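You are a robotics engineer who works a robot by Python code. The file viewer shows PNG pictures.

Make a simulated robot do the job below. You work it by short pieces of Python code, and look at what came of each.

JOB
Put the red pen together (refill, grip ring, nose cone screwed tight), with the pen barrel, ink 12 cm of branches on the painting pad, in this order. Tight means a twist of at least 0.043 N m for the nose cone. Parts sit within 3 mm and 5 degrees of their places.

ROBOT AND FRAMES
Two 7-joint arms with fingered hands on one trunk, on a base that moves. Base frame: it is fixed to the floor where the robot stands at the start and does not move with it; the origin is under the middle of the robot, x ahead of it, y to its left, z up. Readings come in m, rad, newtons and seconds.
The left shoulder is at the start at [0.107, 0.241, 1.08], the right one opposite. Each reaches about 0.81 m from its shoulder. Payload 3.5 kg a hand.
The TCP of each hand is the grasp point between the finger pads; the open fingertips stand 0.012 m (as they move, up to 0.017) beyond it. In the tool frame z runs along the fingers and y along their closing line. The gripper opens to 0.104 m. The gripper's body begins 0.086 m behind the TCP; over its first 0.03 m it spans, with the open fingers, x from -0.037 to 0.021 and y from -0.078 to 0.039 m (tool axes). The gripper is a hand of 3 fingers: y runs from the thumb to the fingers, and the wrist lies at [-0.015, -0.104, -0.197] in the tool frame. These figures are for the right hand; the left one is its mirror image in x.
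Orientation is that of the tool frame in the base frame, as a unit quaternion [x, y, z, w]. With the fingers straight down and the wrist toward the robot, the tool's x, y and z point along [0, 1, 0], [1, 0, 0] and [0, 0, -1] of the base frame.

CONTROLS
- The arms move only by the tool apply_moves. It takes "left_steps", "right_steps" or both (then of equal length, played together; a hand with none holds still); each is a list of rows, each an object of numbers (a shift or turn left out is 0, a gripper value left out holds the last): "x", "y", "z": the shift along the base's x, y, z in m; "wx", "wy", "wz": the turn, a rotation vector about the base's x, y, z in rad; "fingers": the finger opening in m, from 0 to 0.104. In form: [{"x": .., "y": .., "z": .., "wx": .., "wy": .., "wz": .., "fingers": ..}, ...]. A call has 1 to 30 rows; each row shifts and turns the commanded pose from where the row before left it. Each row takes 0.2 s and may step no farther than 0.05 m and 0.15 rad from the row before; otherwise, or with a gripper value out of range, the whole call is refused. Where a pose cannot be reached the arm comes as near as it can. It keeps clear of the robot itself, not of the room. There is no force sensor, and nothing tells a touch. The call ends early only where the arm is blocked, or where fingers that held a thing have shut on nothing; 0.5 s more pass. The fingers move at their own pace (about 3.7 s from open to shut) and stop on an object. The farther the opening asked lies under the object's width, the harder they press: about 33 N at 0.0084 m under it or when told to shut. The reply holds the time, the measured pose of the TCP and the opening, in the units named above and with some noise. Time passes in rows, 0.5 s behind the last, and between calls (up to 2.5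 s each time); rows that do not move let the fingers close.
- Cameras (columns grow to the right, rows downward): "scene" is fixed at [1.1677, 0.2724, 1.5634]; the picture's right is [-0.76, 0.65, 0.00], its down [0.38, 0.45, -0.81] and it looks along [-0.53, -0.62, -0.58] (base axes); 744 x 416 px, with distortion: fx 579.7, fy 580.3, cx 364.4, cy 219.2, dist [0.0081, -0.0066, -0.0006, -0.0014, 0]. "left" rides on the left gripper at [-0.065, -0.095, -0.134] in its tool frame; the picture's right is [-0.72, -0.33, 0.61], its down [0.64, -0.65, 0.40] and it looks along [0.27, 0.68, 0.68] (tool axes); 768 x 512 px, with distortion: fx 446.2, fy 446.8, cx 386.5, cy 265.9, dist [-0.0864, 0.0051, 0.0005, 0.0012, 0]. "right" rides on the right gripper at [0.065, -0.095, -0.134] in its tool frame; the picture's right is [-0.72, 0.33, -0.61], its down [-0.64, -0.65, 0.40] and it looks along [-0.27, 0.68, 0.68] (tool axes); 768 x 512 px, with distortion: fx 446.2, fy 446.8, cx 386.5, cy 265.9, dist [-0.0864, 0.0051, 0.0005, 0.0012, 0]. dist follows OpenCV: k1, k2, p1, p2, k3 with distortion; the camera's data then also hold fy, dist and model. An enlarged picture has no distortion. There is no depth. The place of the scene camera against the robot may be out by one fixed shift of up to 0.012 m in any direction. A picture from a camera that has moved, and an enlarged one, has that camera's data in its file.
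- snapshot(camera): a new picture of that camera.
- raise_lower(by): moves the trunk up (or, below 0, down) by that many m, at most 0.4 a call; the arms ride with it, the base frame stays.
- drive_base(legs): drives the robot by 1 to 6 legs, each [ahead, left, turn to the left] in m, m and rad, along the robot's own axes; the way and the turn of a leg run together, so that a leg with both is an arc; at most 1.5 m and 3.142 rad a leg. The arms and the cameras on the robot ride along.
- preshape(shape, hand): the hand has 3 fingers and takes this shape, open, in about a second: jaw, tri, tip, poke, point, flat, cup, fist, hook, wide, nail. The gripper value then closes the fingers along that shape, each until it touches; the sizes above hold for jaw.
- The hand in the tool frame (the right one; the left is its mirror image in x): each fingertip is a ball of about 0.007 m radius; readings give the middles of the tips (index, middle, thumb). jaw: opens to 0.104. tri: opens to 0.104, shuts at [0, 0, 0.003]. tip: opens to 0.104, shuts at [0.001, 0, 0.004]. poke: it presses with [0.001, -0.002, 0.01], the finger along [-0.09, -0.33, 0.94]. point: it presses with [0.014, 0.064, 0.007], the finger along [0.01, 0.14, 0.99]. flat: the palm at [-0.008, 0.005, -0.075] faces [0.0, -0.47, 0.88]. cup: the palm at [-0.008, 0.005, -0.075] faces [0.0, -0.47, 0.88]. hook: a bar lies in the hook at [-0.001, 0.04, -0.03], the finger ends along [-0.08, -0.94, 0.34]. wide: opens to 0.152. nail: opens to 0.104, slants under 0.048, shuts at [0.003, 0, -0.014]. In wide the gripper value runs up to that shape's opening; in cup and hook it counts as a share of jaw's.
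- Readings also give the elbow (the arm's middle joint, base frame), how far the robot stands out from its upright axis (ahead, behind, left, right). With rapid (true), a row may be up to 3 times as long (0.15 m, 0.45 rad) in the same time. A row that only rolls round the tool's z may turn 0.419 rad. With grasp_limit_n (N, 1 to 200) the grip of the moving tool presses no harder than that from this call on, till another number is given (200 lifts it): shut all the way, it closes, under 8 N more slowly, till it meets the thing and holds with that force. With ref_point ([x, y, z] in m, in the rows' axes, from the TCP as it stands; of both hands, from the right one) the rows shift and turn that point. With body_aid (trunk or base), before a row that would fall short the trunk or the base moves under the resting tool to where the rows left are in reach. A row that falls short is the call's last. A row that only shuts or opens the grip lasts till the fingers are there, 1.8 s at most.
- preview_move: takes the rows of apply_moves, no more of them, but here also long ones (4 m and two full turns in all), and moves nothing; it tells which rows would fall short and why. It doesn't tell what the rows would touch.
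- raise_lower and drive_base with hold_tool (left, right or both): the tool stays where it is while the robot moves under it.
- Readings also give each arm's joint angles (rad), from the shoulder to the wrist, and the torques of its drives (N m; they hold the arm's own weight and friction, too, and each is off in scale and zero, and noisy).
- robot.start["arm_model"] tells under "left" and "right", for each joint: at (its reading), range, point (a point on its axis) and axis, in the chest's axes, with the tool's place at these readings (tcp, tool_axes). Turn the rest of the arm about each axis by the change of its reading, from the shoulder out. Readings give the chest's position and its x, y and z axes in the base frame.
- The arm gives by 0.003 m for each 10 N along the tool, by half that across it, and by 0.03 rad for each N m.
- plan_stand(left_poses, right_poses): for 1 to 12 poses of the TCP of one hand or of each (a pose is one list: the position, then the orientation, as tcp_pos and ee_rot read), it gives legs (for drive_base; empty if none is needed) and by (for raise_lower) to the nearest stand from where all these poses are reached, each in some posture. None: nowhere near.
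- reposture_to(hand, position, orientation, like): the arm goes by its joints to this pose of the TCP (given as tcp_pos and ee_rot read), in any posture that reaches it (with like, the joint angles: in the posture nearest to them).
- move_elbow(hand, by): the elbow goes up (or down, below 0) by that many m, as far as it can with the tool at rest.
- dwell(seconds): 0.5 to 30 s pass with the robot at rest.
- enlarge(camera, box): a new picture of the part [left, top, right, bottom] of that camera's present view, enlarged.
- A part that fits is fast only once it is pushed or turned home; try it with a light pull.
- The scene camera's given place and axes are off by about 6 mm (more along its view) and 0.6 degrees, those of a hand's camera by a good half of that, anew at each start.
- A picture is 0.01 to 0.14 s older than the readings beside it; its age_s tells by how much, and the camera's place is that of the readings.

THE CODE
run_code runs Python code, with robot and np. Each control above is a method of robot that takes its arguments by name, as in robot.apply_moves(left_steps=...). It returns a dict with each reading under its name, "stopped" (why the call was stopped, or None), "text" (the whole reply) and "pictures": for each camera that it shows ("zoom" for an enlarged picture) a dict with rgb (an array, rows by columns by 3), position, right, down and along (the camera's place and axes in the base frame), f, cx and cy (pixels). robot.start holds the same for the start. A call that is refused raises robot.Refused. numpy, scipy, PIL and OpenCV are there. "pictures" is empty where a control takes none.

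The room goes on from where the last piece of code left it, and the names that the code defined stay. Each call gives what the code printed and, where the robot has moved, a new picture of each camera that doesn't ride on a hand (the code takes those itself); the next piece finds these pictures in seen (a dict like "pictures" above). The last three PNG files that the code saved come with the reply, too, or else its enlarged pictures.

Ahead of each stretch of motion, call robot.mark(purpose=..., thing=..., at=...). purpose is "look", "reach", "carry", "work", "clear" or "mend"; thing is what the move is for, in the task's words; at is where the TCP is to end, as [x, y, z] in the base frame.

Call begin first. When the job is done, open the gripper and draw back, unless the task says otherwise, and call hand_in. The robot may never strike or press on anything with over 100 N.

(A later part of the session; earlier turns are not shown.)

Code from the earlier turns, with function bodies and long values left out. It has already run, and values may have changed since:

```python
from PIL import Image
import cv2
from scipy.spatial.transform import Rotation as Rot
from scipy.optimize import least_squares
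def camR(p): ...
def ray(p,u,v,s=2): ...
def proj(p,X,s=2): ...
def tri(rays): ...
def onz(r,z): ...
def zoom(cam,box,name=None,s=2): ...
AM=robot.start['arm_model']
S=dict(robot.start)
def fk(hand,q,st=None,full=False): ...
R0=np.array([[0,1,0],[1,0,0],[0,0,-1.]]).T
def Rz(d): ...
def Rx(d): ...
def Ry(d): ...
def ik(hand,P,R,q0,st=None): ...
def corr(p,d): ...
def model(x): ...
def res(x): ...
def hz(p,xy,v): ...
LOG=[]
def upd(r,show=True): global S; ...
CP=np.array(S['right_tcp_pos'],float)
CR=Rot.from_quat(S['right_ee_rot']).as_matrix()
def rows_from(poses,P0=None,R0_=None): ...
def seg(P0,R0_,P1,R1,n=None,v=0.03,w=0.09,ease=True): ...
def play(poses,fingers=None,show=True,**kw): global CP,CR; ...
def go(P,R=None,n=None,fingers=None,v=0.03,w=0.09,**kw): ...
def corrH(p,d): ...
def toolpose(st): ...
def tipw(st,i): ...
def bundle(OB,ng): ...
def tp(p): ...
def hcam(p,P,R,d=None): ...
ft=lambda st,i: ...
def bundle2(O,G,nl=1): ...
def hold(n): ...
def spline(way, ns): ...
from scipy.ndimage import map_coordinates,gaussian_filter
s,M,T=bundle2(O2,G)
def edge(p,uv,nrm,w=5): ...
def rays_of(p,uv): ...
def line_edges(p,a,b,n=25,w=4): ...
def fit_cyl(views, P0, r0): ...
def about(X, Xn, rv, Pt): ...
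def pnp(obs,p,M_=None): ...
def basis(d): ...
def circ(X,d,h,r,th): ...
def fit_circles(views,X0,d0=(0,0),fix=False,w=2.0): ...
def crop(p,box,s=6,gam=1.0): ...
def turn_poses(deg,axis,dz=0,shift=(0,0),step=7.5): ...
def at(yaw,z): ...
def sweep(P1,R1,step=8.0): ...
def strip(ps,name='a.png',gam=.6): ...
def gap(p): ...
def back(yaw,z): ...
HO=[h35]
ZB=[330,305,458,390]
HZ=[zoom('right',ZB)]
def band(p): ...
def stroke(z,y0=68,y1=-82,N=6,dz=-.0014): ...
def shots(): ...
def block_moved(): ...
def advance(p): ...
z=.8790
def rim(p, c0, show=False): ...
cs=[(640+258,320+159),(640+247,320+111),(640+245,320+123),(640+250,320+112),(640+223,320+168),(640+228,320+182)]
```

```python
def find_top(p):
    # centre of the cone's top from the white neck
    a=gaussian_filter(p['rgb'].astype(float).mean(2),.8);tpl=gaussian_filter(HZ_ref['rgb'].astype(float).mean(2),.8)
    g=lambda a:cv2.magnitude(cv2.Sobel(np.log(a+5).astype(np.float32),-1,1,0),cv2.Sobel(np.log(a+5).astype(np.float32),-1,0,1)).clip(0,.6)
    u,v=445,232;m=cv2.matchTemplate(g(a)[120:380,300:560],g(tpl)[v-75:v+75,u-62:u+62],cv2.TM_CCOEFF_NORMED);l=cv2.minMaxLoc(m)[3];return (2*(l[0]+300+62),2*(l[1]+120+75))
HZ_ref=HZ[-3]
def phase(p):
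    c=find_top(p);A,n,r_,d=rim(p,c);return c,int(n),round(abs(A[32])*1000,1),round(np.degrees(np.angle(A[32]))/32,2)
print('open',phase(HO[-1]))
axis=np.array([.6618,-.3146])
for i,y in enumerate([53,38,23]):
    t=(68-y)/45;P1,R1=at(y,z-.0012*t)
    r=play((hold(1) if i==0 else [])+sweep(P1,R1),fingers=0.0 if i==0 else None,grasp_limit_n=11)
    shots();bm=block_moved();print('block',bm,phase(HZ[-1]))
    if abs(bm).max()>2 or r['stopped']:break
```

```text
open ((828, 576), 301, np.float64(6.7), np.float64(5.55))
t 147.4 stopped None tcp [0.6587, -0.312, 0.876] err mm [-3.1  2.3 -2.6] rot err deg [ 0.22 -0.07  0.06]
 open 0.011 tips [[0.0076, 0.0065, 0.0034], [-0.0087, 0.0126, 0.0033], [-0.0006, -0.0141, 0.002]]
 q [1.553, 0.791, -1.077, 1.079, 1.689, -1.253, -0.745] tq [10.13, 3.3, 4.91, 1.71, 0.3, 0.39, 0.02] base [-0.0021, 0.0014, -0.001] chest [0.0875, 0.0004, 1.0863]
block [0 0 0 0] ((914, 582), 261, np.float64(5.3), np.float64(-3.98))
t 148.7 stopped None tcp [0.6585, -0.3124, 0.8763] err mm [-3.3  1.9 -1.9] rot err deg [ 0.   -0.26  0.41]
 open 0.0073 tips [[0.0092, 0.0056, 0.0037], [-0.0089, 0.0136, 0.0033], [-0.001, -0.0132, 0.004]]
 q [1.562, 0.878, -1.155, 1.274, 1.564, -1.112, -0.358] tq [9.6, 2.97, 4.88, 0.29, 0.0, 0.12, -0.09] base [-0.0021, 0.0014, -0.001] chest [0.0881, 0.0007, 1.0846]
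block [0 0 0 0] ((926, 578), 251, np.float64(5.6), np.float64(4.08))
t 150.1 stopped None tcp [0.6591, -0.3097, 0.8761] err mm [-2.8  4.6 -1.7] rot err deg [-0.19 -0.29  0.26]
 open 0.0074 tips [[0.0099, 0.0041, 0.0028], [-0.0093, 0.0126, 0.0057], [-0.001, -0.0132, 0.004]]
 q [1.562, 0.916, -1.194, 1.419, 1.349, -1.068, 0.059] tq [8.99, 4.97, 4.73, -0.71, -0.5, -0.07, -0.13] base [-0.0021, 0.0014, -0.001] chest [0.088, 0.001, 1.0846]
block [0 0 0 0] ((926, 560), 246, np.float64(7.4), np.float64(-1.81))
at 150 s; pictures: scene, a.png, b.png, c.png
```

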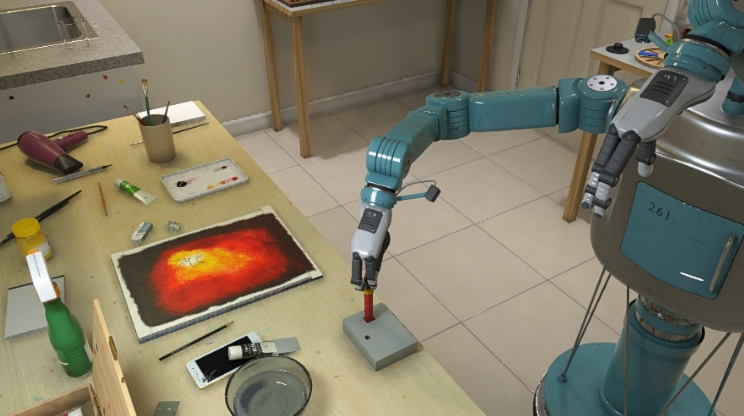

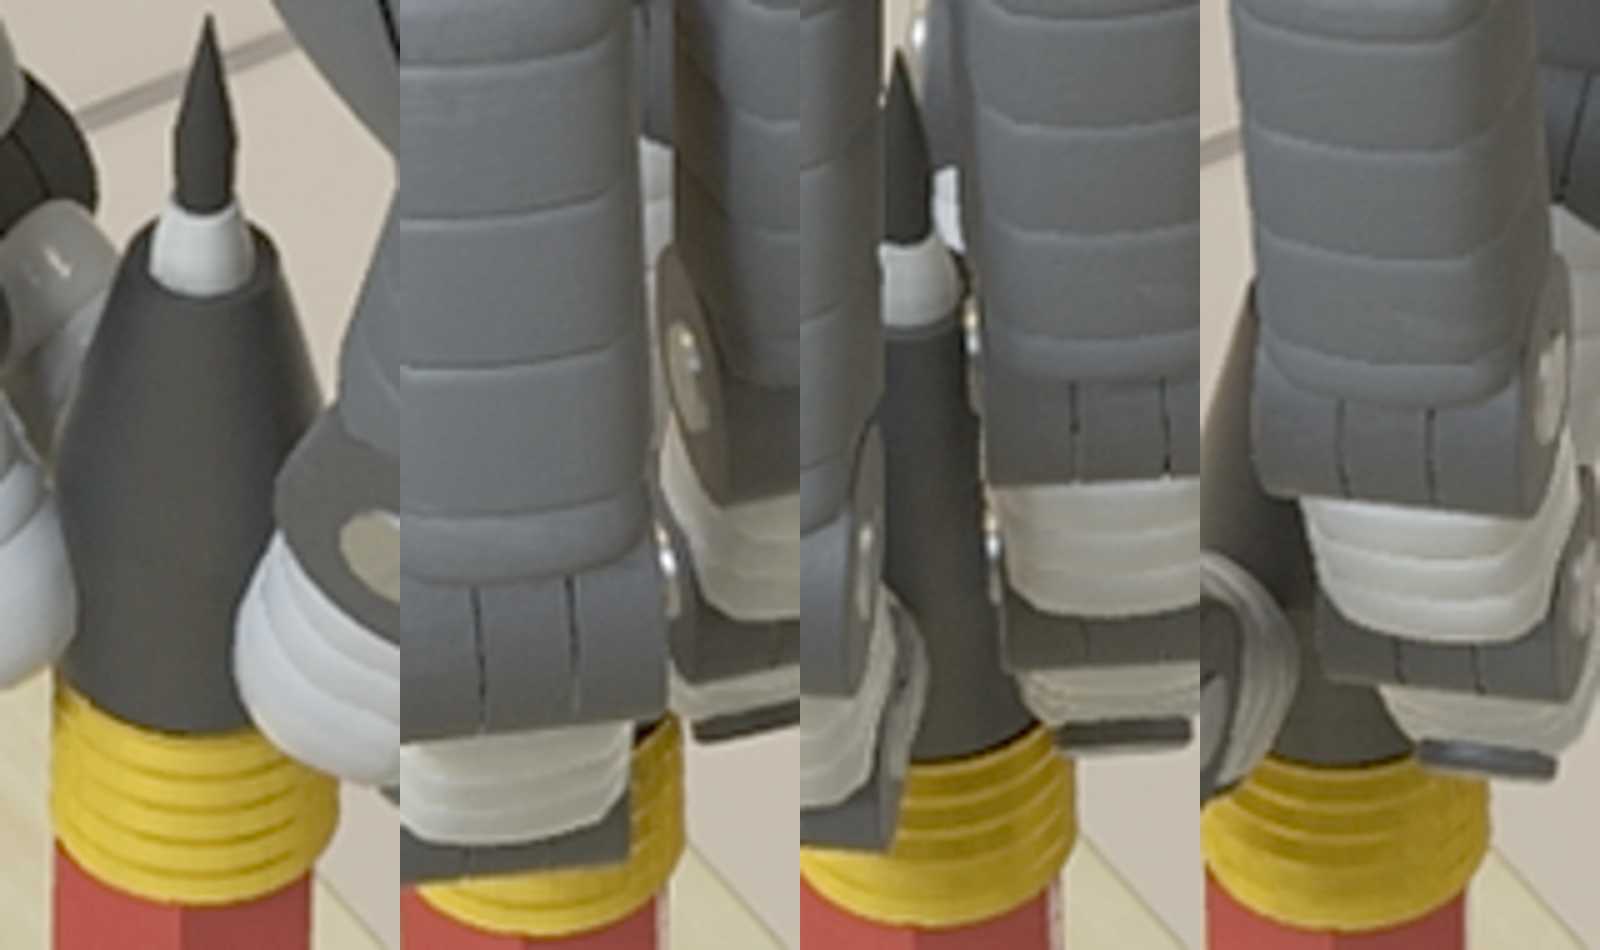

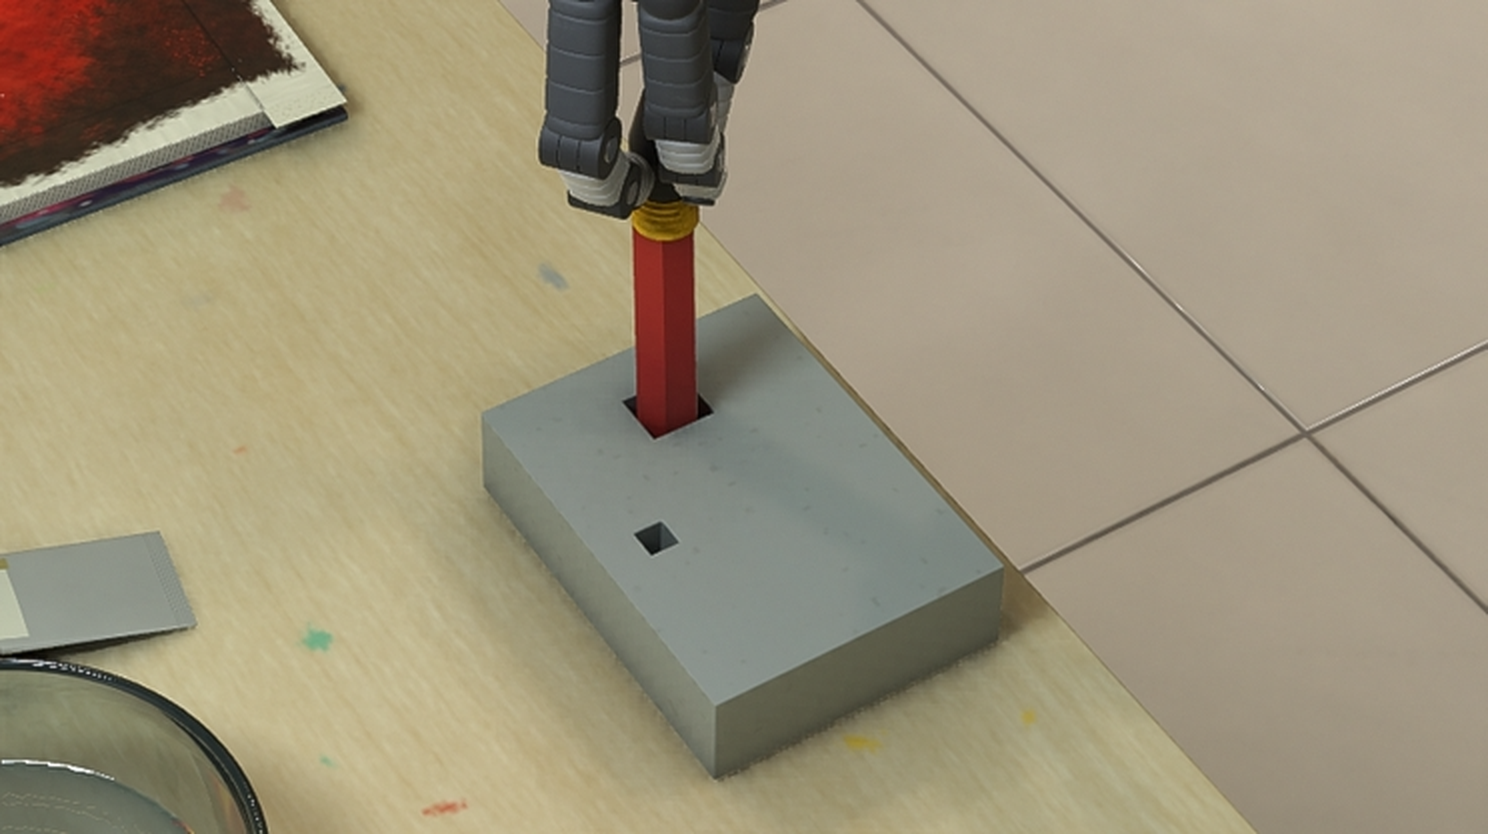

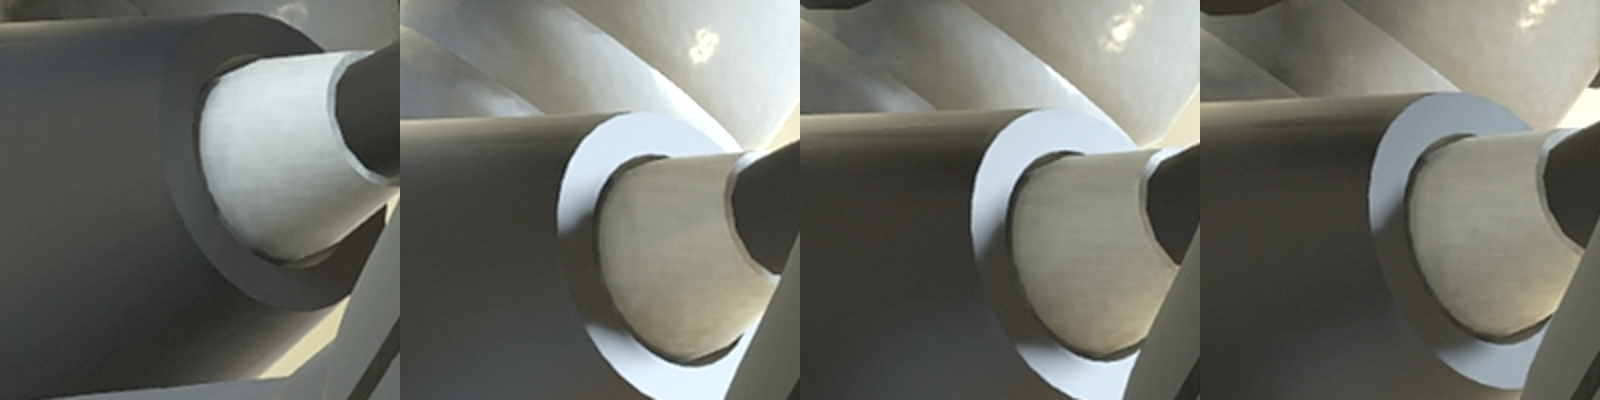

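```python
P,R,pts,axs=fk('right',S['right_joint angles'],full=True)
J=np.c_[np.cross(axs,P-pts),axs]
base=np.array([10.0,2.9,5.3,1.55,-.02,.40,.03]);sg=np.array([.35,.55,.2,.35,.07,.07,.045])
dt=np.array(S['right_joint torques'])-base
A=J[:,[0,1,2,5]]/sg[:,None];w=np.linalg.lstsq(A,dt/sg,rcond=None)[0];print('F,Mz',w,np.sqrt(np.diag(np.linalg.inv(A.T@A))),(A@w-dt/sg).round(1),'F tool',R.T@w[:3])
h41=zoom('right',[210,270,470,470],'b.png')
```

```text
F,Mz [-0.3652 -3.1813 -1.3088  0.0148] [0.4715 0.3263 0.5015 0.0552] [ 0.6 -0.4 -0.6  3.3 -1.3 -0.3  0.4] F tool [-2.7687 -1.6004  1.3191]
at 150 s; pictures: b.png
```

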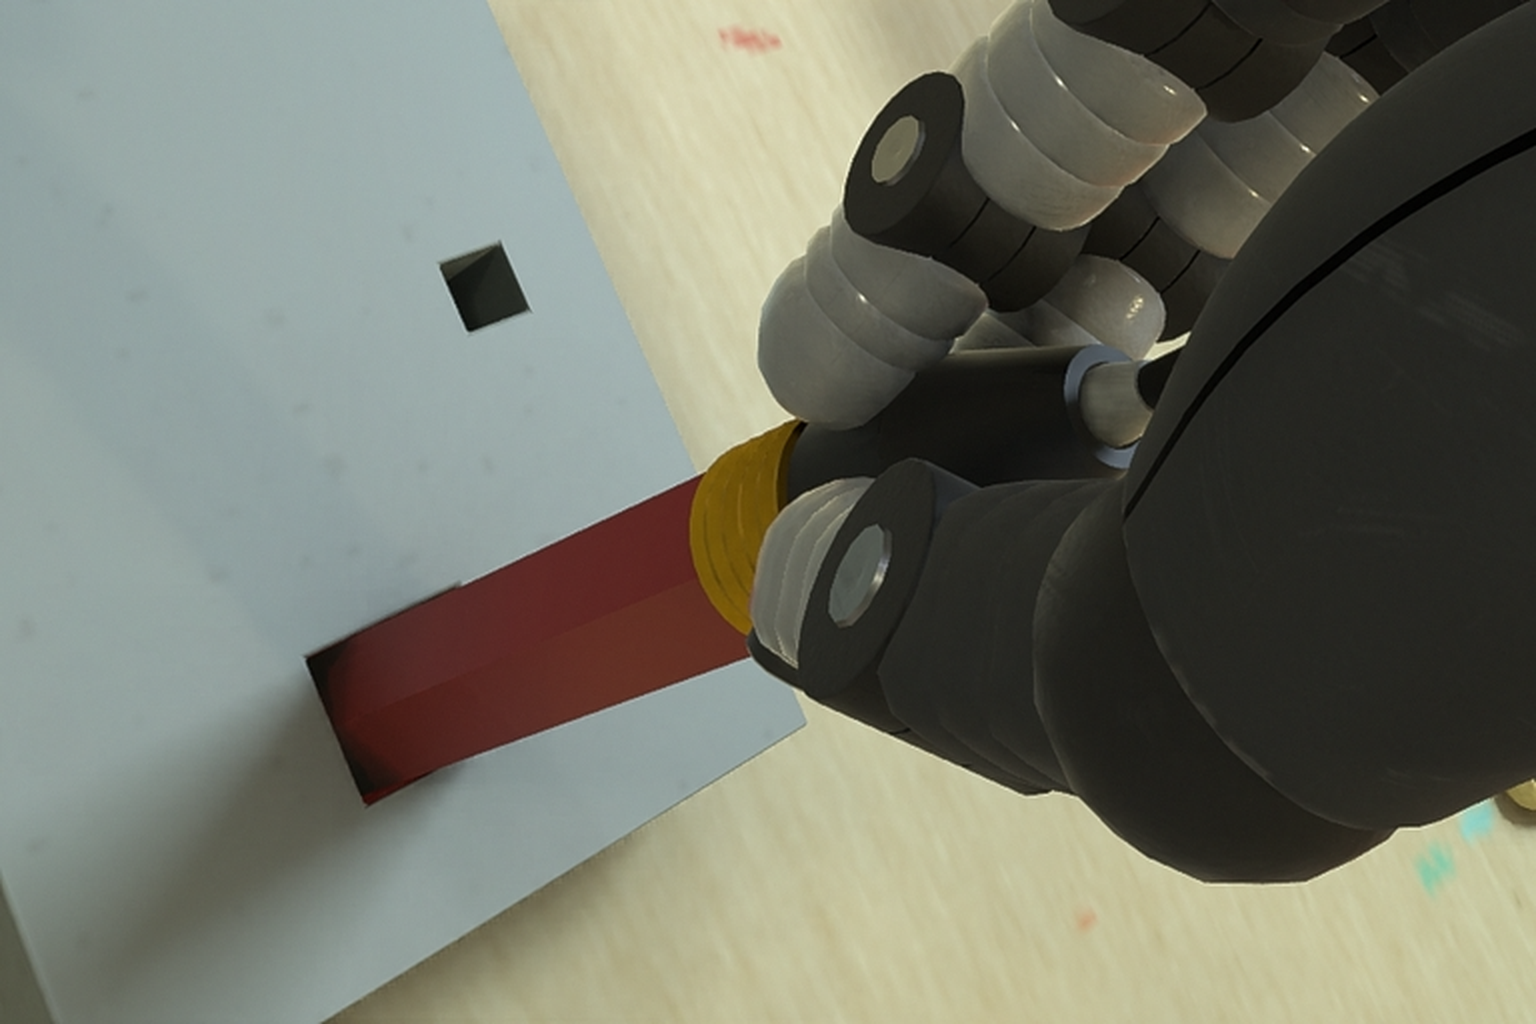

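```python
def avg(n):
    T_=[];F_=[]
    for i in range(n):
        r=upd(robot.dwell(seconds=.5),False);T_.append(r['right_joint torques']);F_.append(r['right_fingertips'])
    T_=np.array(T_);print('mean',T_.mean(0),'sd',T_.std(0),'tips',F_[-1]);return T_
TL=avg(10);print(TL[:,6])
h42=zoom('right',[210,270,470,470]);print(np.abs(h42['rgb'].astype(float)-h41['rgb']).mean(),phase(zoom('right',ZB)))
```

```text
mean [ 8.939  5.552  4.634 -0.744 -0.861 -0.058 -0.146] sd [0.0896 0.1159 0.0888 0.0933 0.0114 0.0154 0.0102] tips [[0.008, 0.0044, 0.0039], [-0.0089, 0.0121, 0.0039], [-0.001, -0.0132, 0.004]]
[-0.15 -0.15 -0.14 -0.16 -0.15 -0.14 -0.13 -0.15 -0.13 -0.16]
3.0728318956163196 ((922, 570), 250, np.float64(7.9), np.float64(-3.33))
at 155 s; pictures: scene, 279_zoom.png, 280_zoom.png
```

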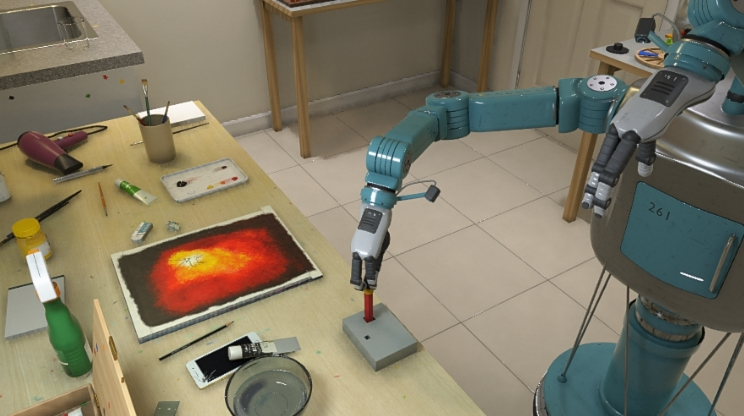

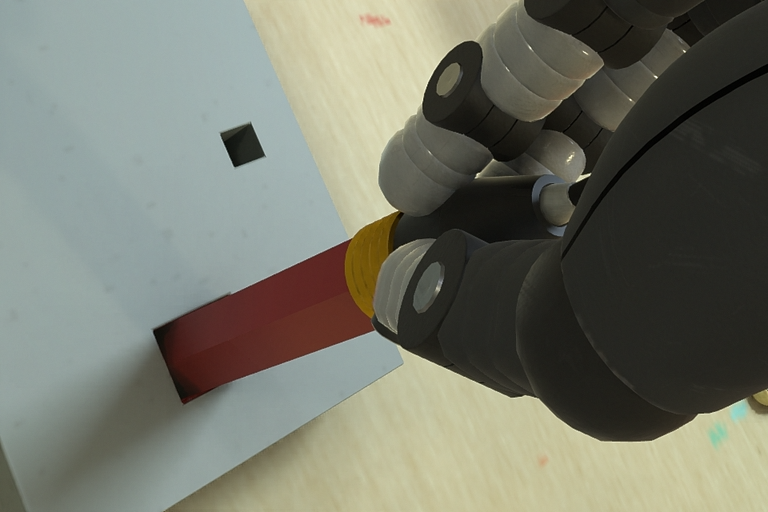

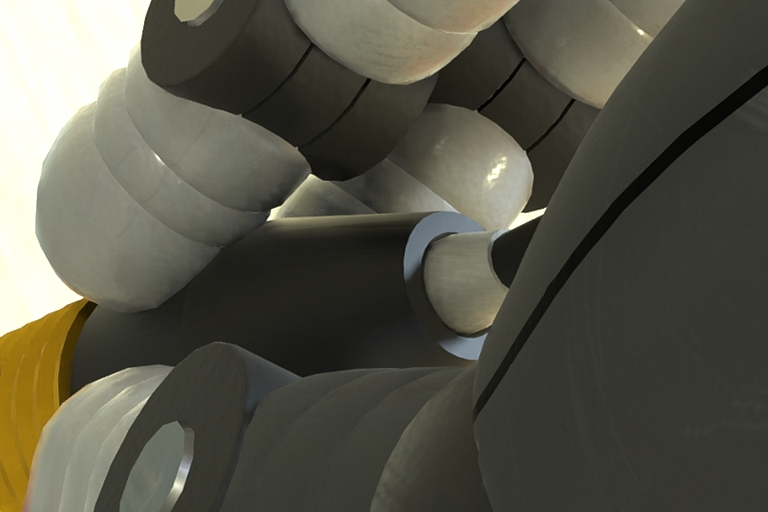

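```python
SL=dict(S)
r=play(hold(1),fingers=0.025)
T0_=avg(3)
def wrench(dt,st=None):
    st=st or S
    P,R,pts,axs=fk('right',st['right_joint angles'],st,full=True);X=P+R@[-.002,0,.003]
    J=np.c_[np.cross(axs,X-pts),axs];sg=np.sqrt((np.array([.09,.11,.09,.09,.012,.015,.01])*.7)**2+(.05*dt)**2)
    for cols in([0,1,2,5],[0,1,2,3,4,5]):
        A=J[:,cols]/sg[:,None];b=dt/sg
        if len(cols)==6:A=np.vstack([A,np.eye(6)[3:5]/.04]);b=np.r_[b,0,0]
        w=np.linalg.lstsq(A,b,rcond=None)[0];print('w',w,'+-',np.sqrt(np.diag(np.linalg.inv(A.T@A))),'res',(A@w-b).round(1),'F tool',R.T@w[:3])
wrench(TL.mean(0)-T0_.mean(0))
h43=zoom('right',[210,270,470,470],'b.png');HO.append(zoom('right',ZB,'c.png'));print(phase(HO[-1]))
```

```text
t 156.6 stopped None tcp [0.6601, -0.3135, 0.876] err mm [-1.8  0.8 -1.8] rot err deg [-0.22 -0.13  0.16]
 open 0.0252 tips [[0.0089, 0.0201, 0.0039], [-0.0091, 0.0198, 0.0039], [0.0008, -0.0203, 0.0021]]
 q [1.562, 0.916, -1.194, 1.414, 1.351, -1.07, 0.056] tq [10.13, 1.63, 5.5, 0.96, 0.06, 0.49, 0.01] base [-0.0021, 0.0014, -0.001] chest [0.0881, 0.0005, 1.0845]
mean [9.7567 2.1633 5.4367 1.0067 0.0367 0.49   0.0133] sd [0.0368 0.2718 0.0834 0.0618 0.0047 0.     0.0047] tips [[0.0082, 0.0203, 0.0039], [-0.0091, 0.0198, 0.0039], [0.0008, -0.0203, 0.0021]]
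w [ 0.1421 -4.8477 -1.5249 -0.0492] +- [0.1952 0.1425 0.1499 0.0142] res [ 0.1 -2.9  0.7 -0.4 -1.3 -0.9  0.1] F tool [-4.5033 -1.7854  1.5422]
w [ 0.0553 -4.9632 -1.538   0.0341 -0.0164 -0.0351] +- [0.2677 0.1859 0.1504 0.0357 0.0391 0.0263] res [-0.1 -2.6  0.8 -0.5 -1.1 -0.9  0.   0.9 -0.4] F tool [-4.575  -1.9108  1.5557]
((846, 498), 280, np.float64(8.8), np.float64(-1.94))
at 158 s; pictures: scene, b.png, c.png
```

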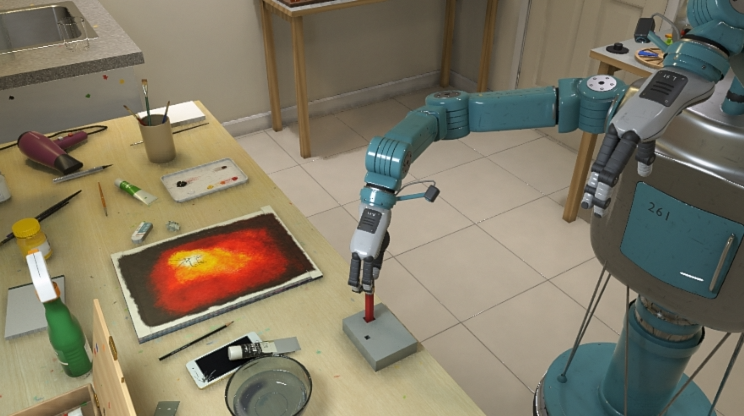

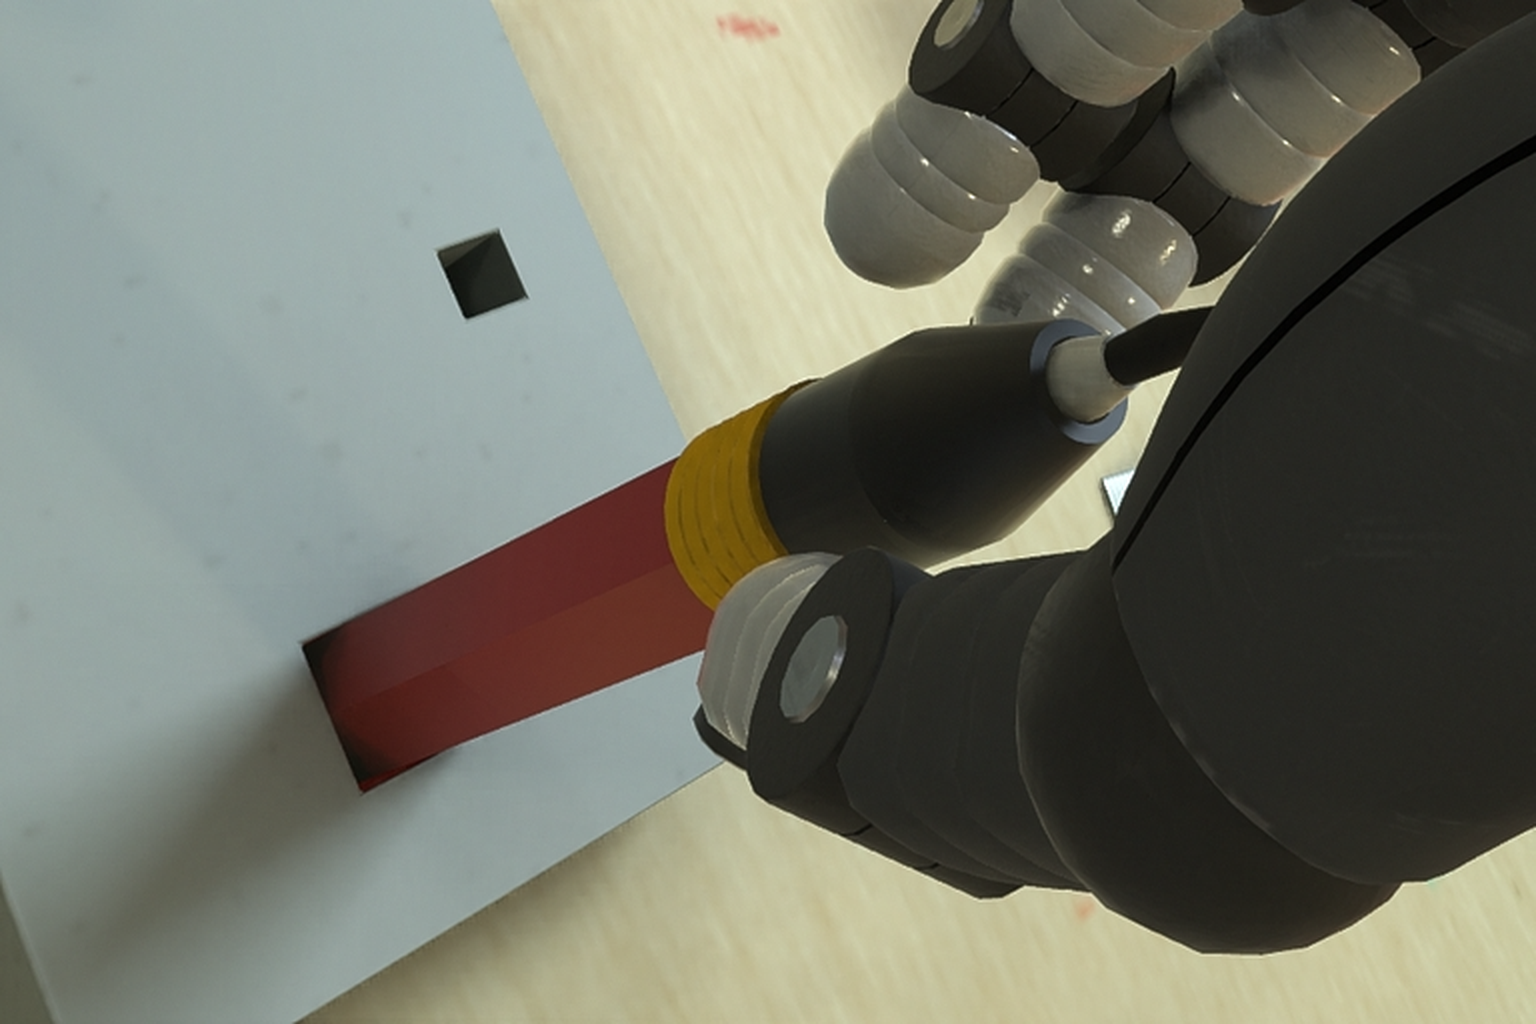

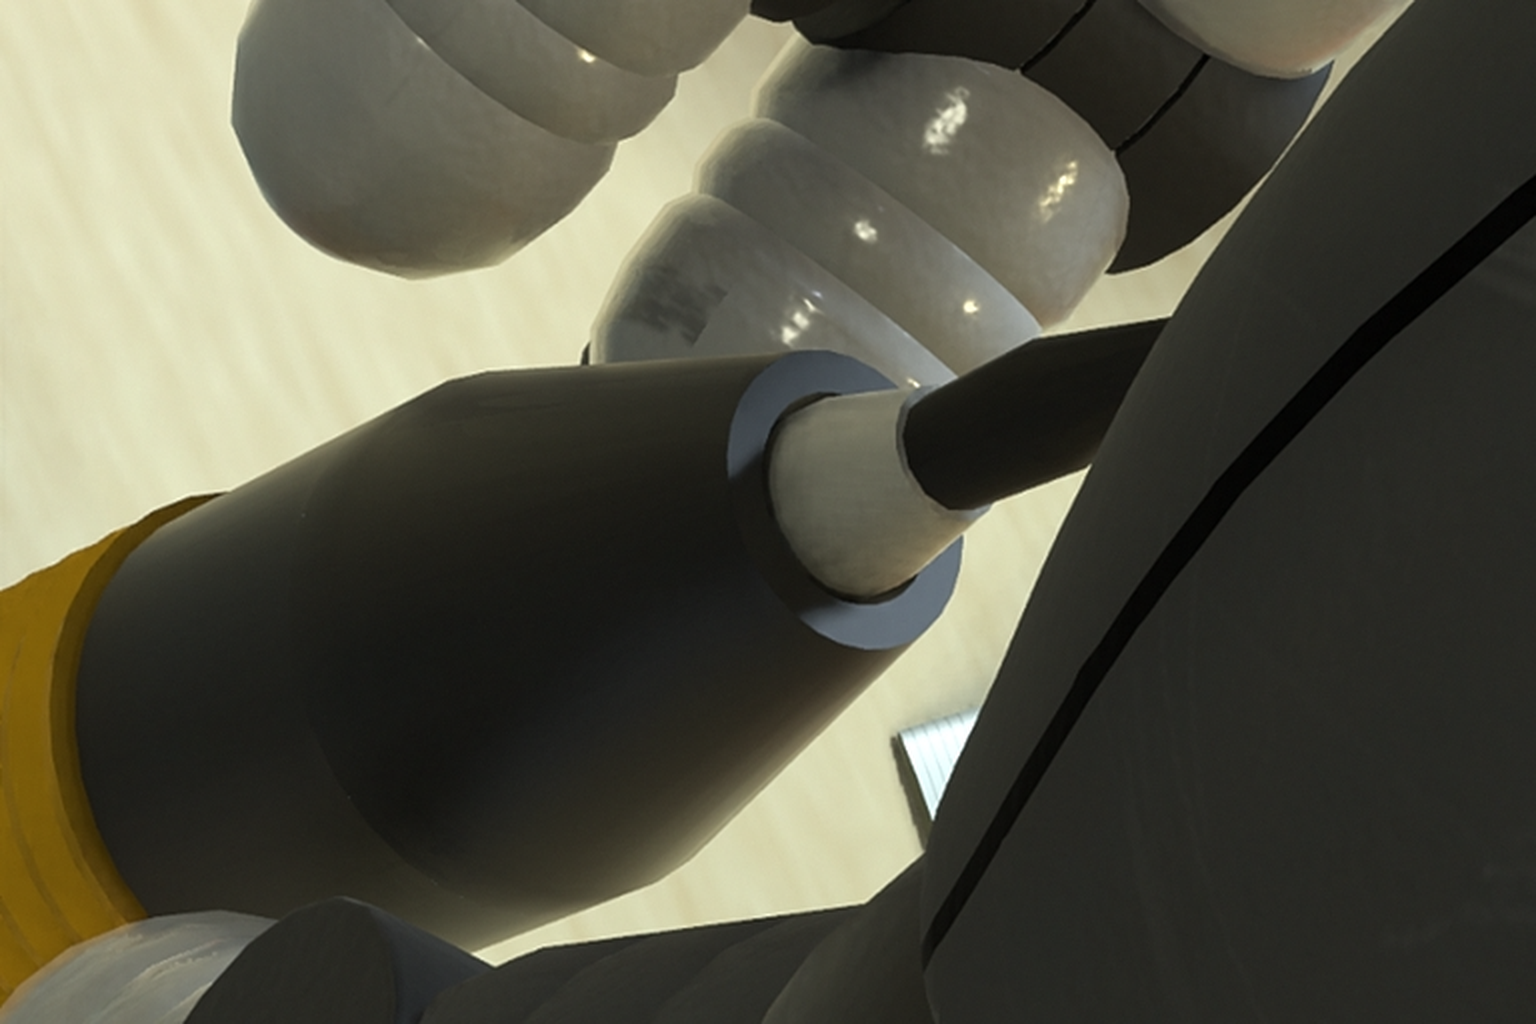

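```python
def pnp(obs,p,M_=None):
    M_=M_ or M
    Pp,Rp=tp(p)
    def f(x):
        P=CP+x[:3];R=Rot.from_rotvec(x[3:]).as_matrix()@CR;out=[]
        for k,u,v in obs:out+=list(proj(hcam(p,P,R),M_[k] if isinstance(k,str) else k)[0]-[u,v])
        return np.r_[out,(P-Pp)/.0008,Rot.from_matrix(R@Rp.T).as_rotvec()/.002]
    s=least_squares(f,np.zeros(6),x_scale='jac');print('pnp d',s.x,'res',s.fun[:-6].round(1));return CP+s.x[:3],Rot.from_rotvec(s.x[3:]).as_matrix()@CR
T43=pnp([('r_pp',498,227),('r_pm',529,298),('r_mm',466,321),('r_mp',435,251),('s_mp',301,643),('s_mm',362,796)],h43)
X=onz(ray(hcam(HO[-1],*T43),846,498),.8937);print(X,T43[1].T@(X-T43[0]))
r=play(hold(1),fingers=0.0,grasp_limit_n=18)
Tg=avg(2);wrench(Tg.mean(0)-T0_.mean(0))
HZ.append(zoom('right',ZB,'c.png'));print(phase(HZ[-1]))
```

```text
pnp d [-0.002   0.0019 -0.0027 -0.0033 -0.006   0.0057] res [ 0.4  2.4 -1.  -1.1 -0.1 -0.8  0.8 -0.1 -0.6  1.4  0.4 -1.4]
[ 0.66   -0.3135  0.8937] [-0.0011 -0.0003 -0.0186]
t 159.7 stopped None tcp [0.6602, -0.313, 0.876] err mm [-1.7  1.3 -1.8] rot err deg [-0.22 -0.13  0.41]
 open 0.0093 tips [[0.0078, 0.0089, 0.0037], [-0.0092, 0.0122, 0.0041], [0.0005, -0.0116, 0.0017]]
 q [1.562, 0.915, -1.194, 1.414, 1.351, -1.068, 0.056] tq [9.7, 2.75, 5.65, 0.94, 0.03, 0.48, 0.0] base [-0.0021, 0.0014, -0.001] chest [0.0881, 0.0005, 1.0845]
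mean [10.045  2.39   5.585  0.935  0.05   0.49   0.025] sd [0.085 0.22  0.015 0.035 0.    0.01  0.025] tips [[0.0083, 0.0096, 0.0036], [-0.0092, 0.0122, 0.0041], [0.0005, -0.0116, 0.0017]]
w [-0.3243 -0.1332  0.6261 -0.0147] +- [0.0766 0.0479 0.1119 0.0086] res [-0.1 -1.3  0.7  1.5 -0.7 -0.4  0.2] F tool [ 0.0037 -0.3496 -0.6266]
w [-0.2739 -0.2995  0.5861  0.039   0.0053  0.0064] +- [0.192  0.1165 0.1157 0.0249 0.0367 0.0183] res [-0.4 -0.5  0.8  0.7 -0.3 -0.2  0.1  1.   0.1] F tool [-0.1688 -0.3692 -0.586 ]
((904, 470), 283, np.float64(6.1), np.float64(0.35))
at 161 s; pictures: scene, c.png
```

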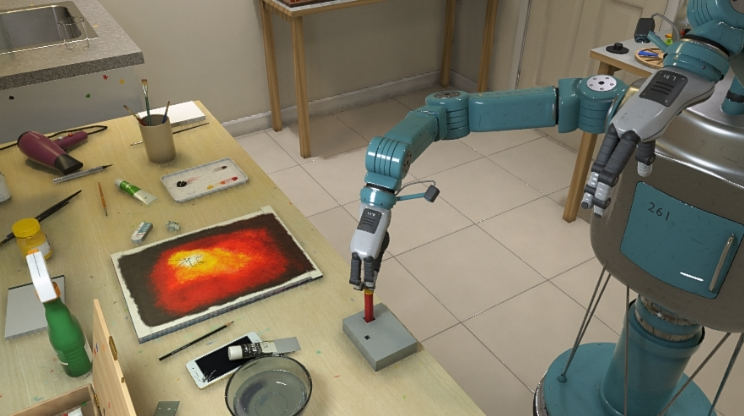

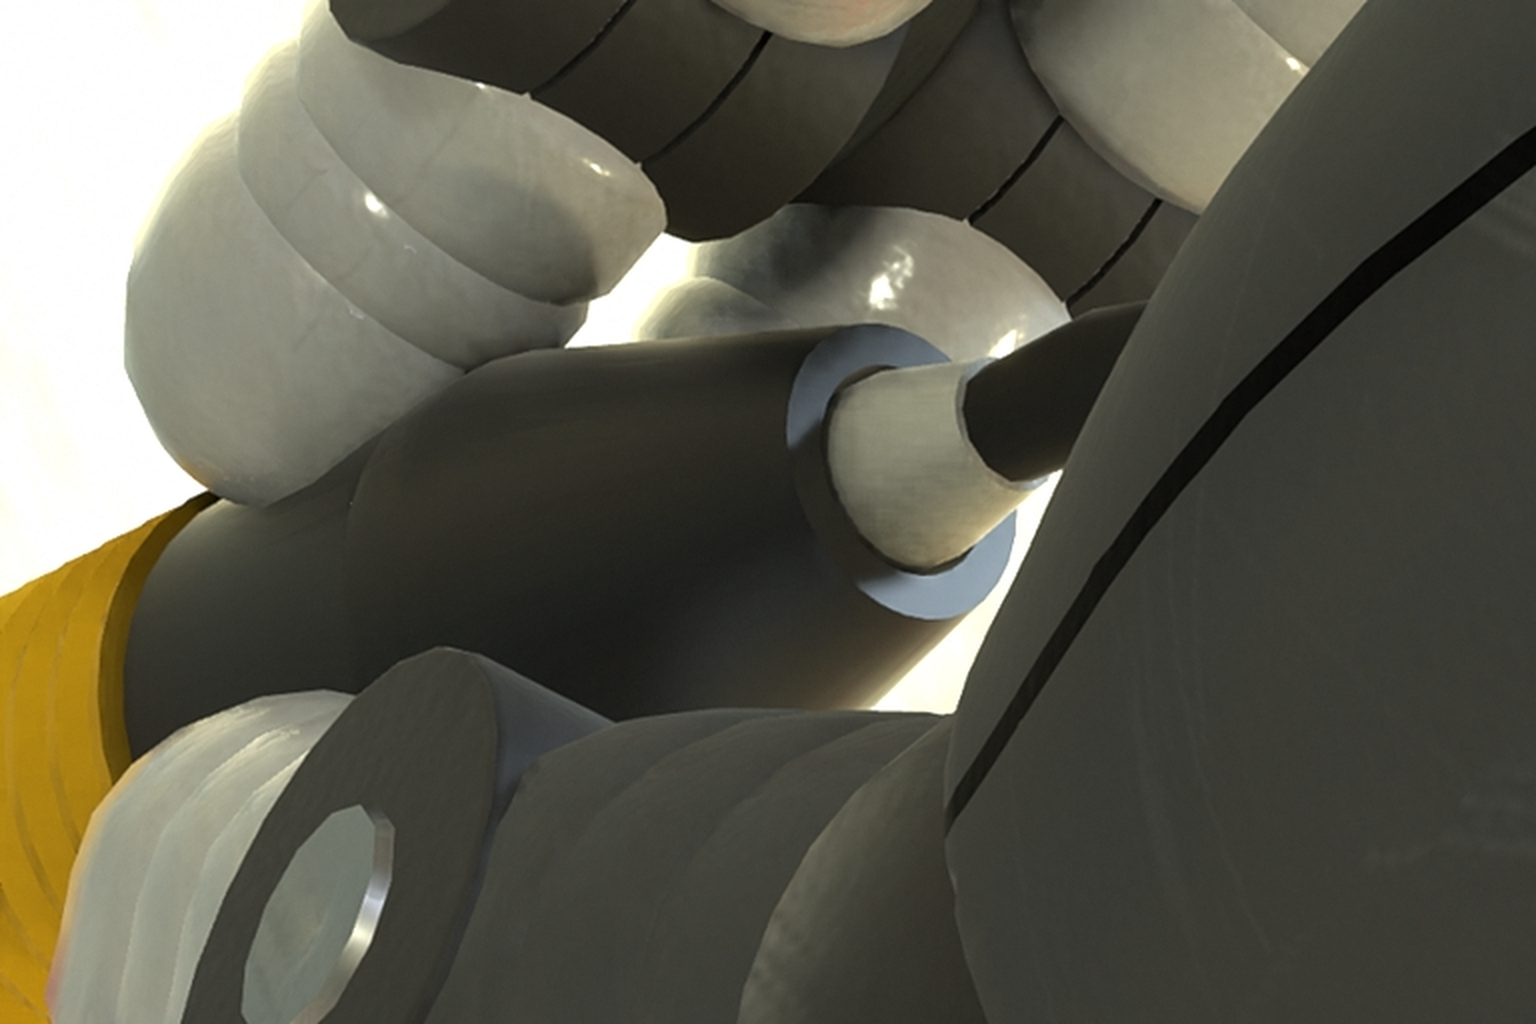

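```python
def Yg(st):
    q=st['right_joint angles'];m=AM['right'];P,R,pts,axs=fk('right',q,st,full=True);C=np.array(st['chest axes']).T
    Y=np.zeros((7,35));Rl=np.eye(3);g=np.array([0,0,9.81])
    for l in range(7):
        a=np.array(m['axis'][l]);Rl=Rl@Rot.from_rotvec(a/np.linalg.norm(a)*(q[l]-m['at'][l])).as_matrix()
        for j in range(l+1):
            Y[j,4*l]=axs[j]@np.cross(pts[l]-pts[j],g)
            for k in range(3):Y[j,4*l+1+k]=axs[j]@np.cross((C@Rl)[:,k],g)*.05
    Y[:,28:]=np.eye(7)*.3;return Y
free=[l for l in LOG if l['right_opening']>.02 or l['clock']<17 or 31<l['clock']<38.5 or 52<l['clock']<60.5]
sgj=np.array([.25,.5,.15,.3,.06,.06,.04])
A=np.vstack([Yg(l)/sgj[:,None] for l in free]+[np.eye(35)*.5]);b=np.r_[np.concatenate([np.array(l['right_joint torques'])/sgj for l in free]),np.zeros(35)]
thg=np.linalg.lstsq(A,b,rcond=None)[0];print(len(free),((A@thg-b)[:-35].reshape(-1,7)*sgj).std(0))
Sg=dict(S);bias=T0_.mean(0)-Yg(Sg)@thg;print(bias)
P1,R1=at(3,CP[2]-.0005);P1=P1+R1@[.001,0,0]
r=play(seg(CP,CR,P1,R1,3,ease=False))
HZ.append(zoom('right',ZB,'c.png'));print(phase(HZ[-1]),block_moved())
TL2=avg(2);wrench(TL2.mean(0)-Yg(S)@thg-bias)
zoom('scene',[310,260,450,380],'a.png');
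```

```text
38 [0.2296 0.5302 0.1189 0.2071 0.0521 0.0399 0.0357]
[-0.0752  0.0425 -0.0028 -0.0841  0.0186  0.0078  0.0031]
t 161.8 stopped None tcp [0.6597, -0.3117, 0.8752] err mm [-2.2  1.7 -2.1] rot err deg [-0.16 -0.17  0.08]
 open 0.0091 tips [[0.0078, 0.0091, 0.0022], [-0.0088, 0.0131, 0.0039], [-0.003, -0.012, 0.0025]]
 q [1.581, 0.911, -1.251, 1.532, 1.075, -1.141, 0.59] tq [9.87, 2.72, 5.51, 0.27, -0.45, 0.2, -0.04] base [-0.0021, 0.0014, -0.001] chest [0.0885, -0.0004, 1.0869]
((928, 476), 308, np.float64(7.0), np.float64(4.32)) [-1  0  0  0]
mean [ 9.645  3.09   5.65   0.4   -0.315  0.225 -0.005] sd [0.055 0.07  0.    0.11  0.015 0.005 0.015] tips [[0.0079, 0.0089, 0.004], [-0.0094, 0.0122, 0.0033], [-0.0019, -0.0121, 0.0016]]
w [-1.091  -0.941   0.508  -0.0314] +- [0.1017 0.0489 0.1178 0.0085] res [ 1.2 -4.7 -1.7  4.  -1.7 -1.9  0.4] F tool [-0.8784 -1.1411 -0.51  ]
w [-0.982  -1.5559  0.4483  0.1374  0.0085  0.0463] +- [0.2029 0.1307 0.1189 0.0271 0.0369 0.0176] res [ 0.9 -2.2 -1.2  1.7 -0.7 -0.8  0.2  3.4  0.2] F tool [-1.4985 -1.067  -0.4497]
at 163 s; pictures: scene, c.png, a.png
```

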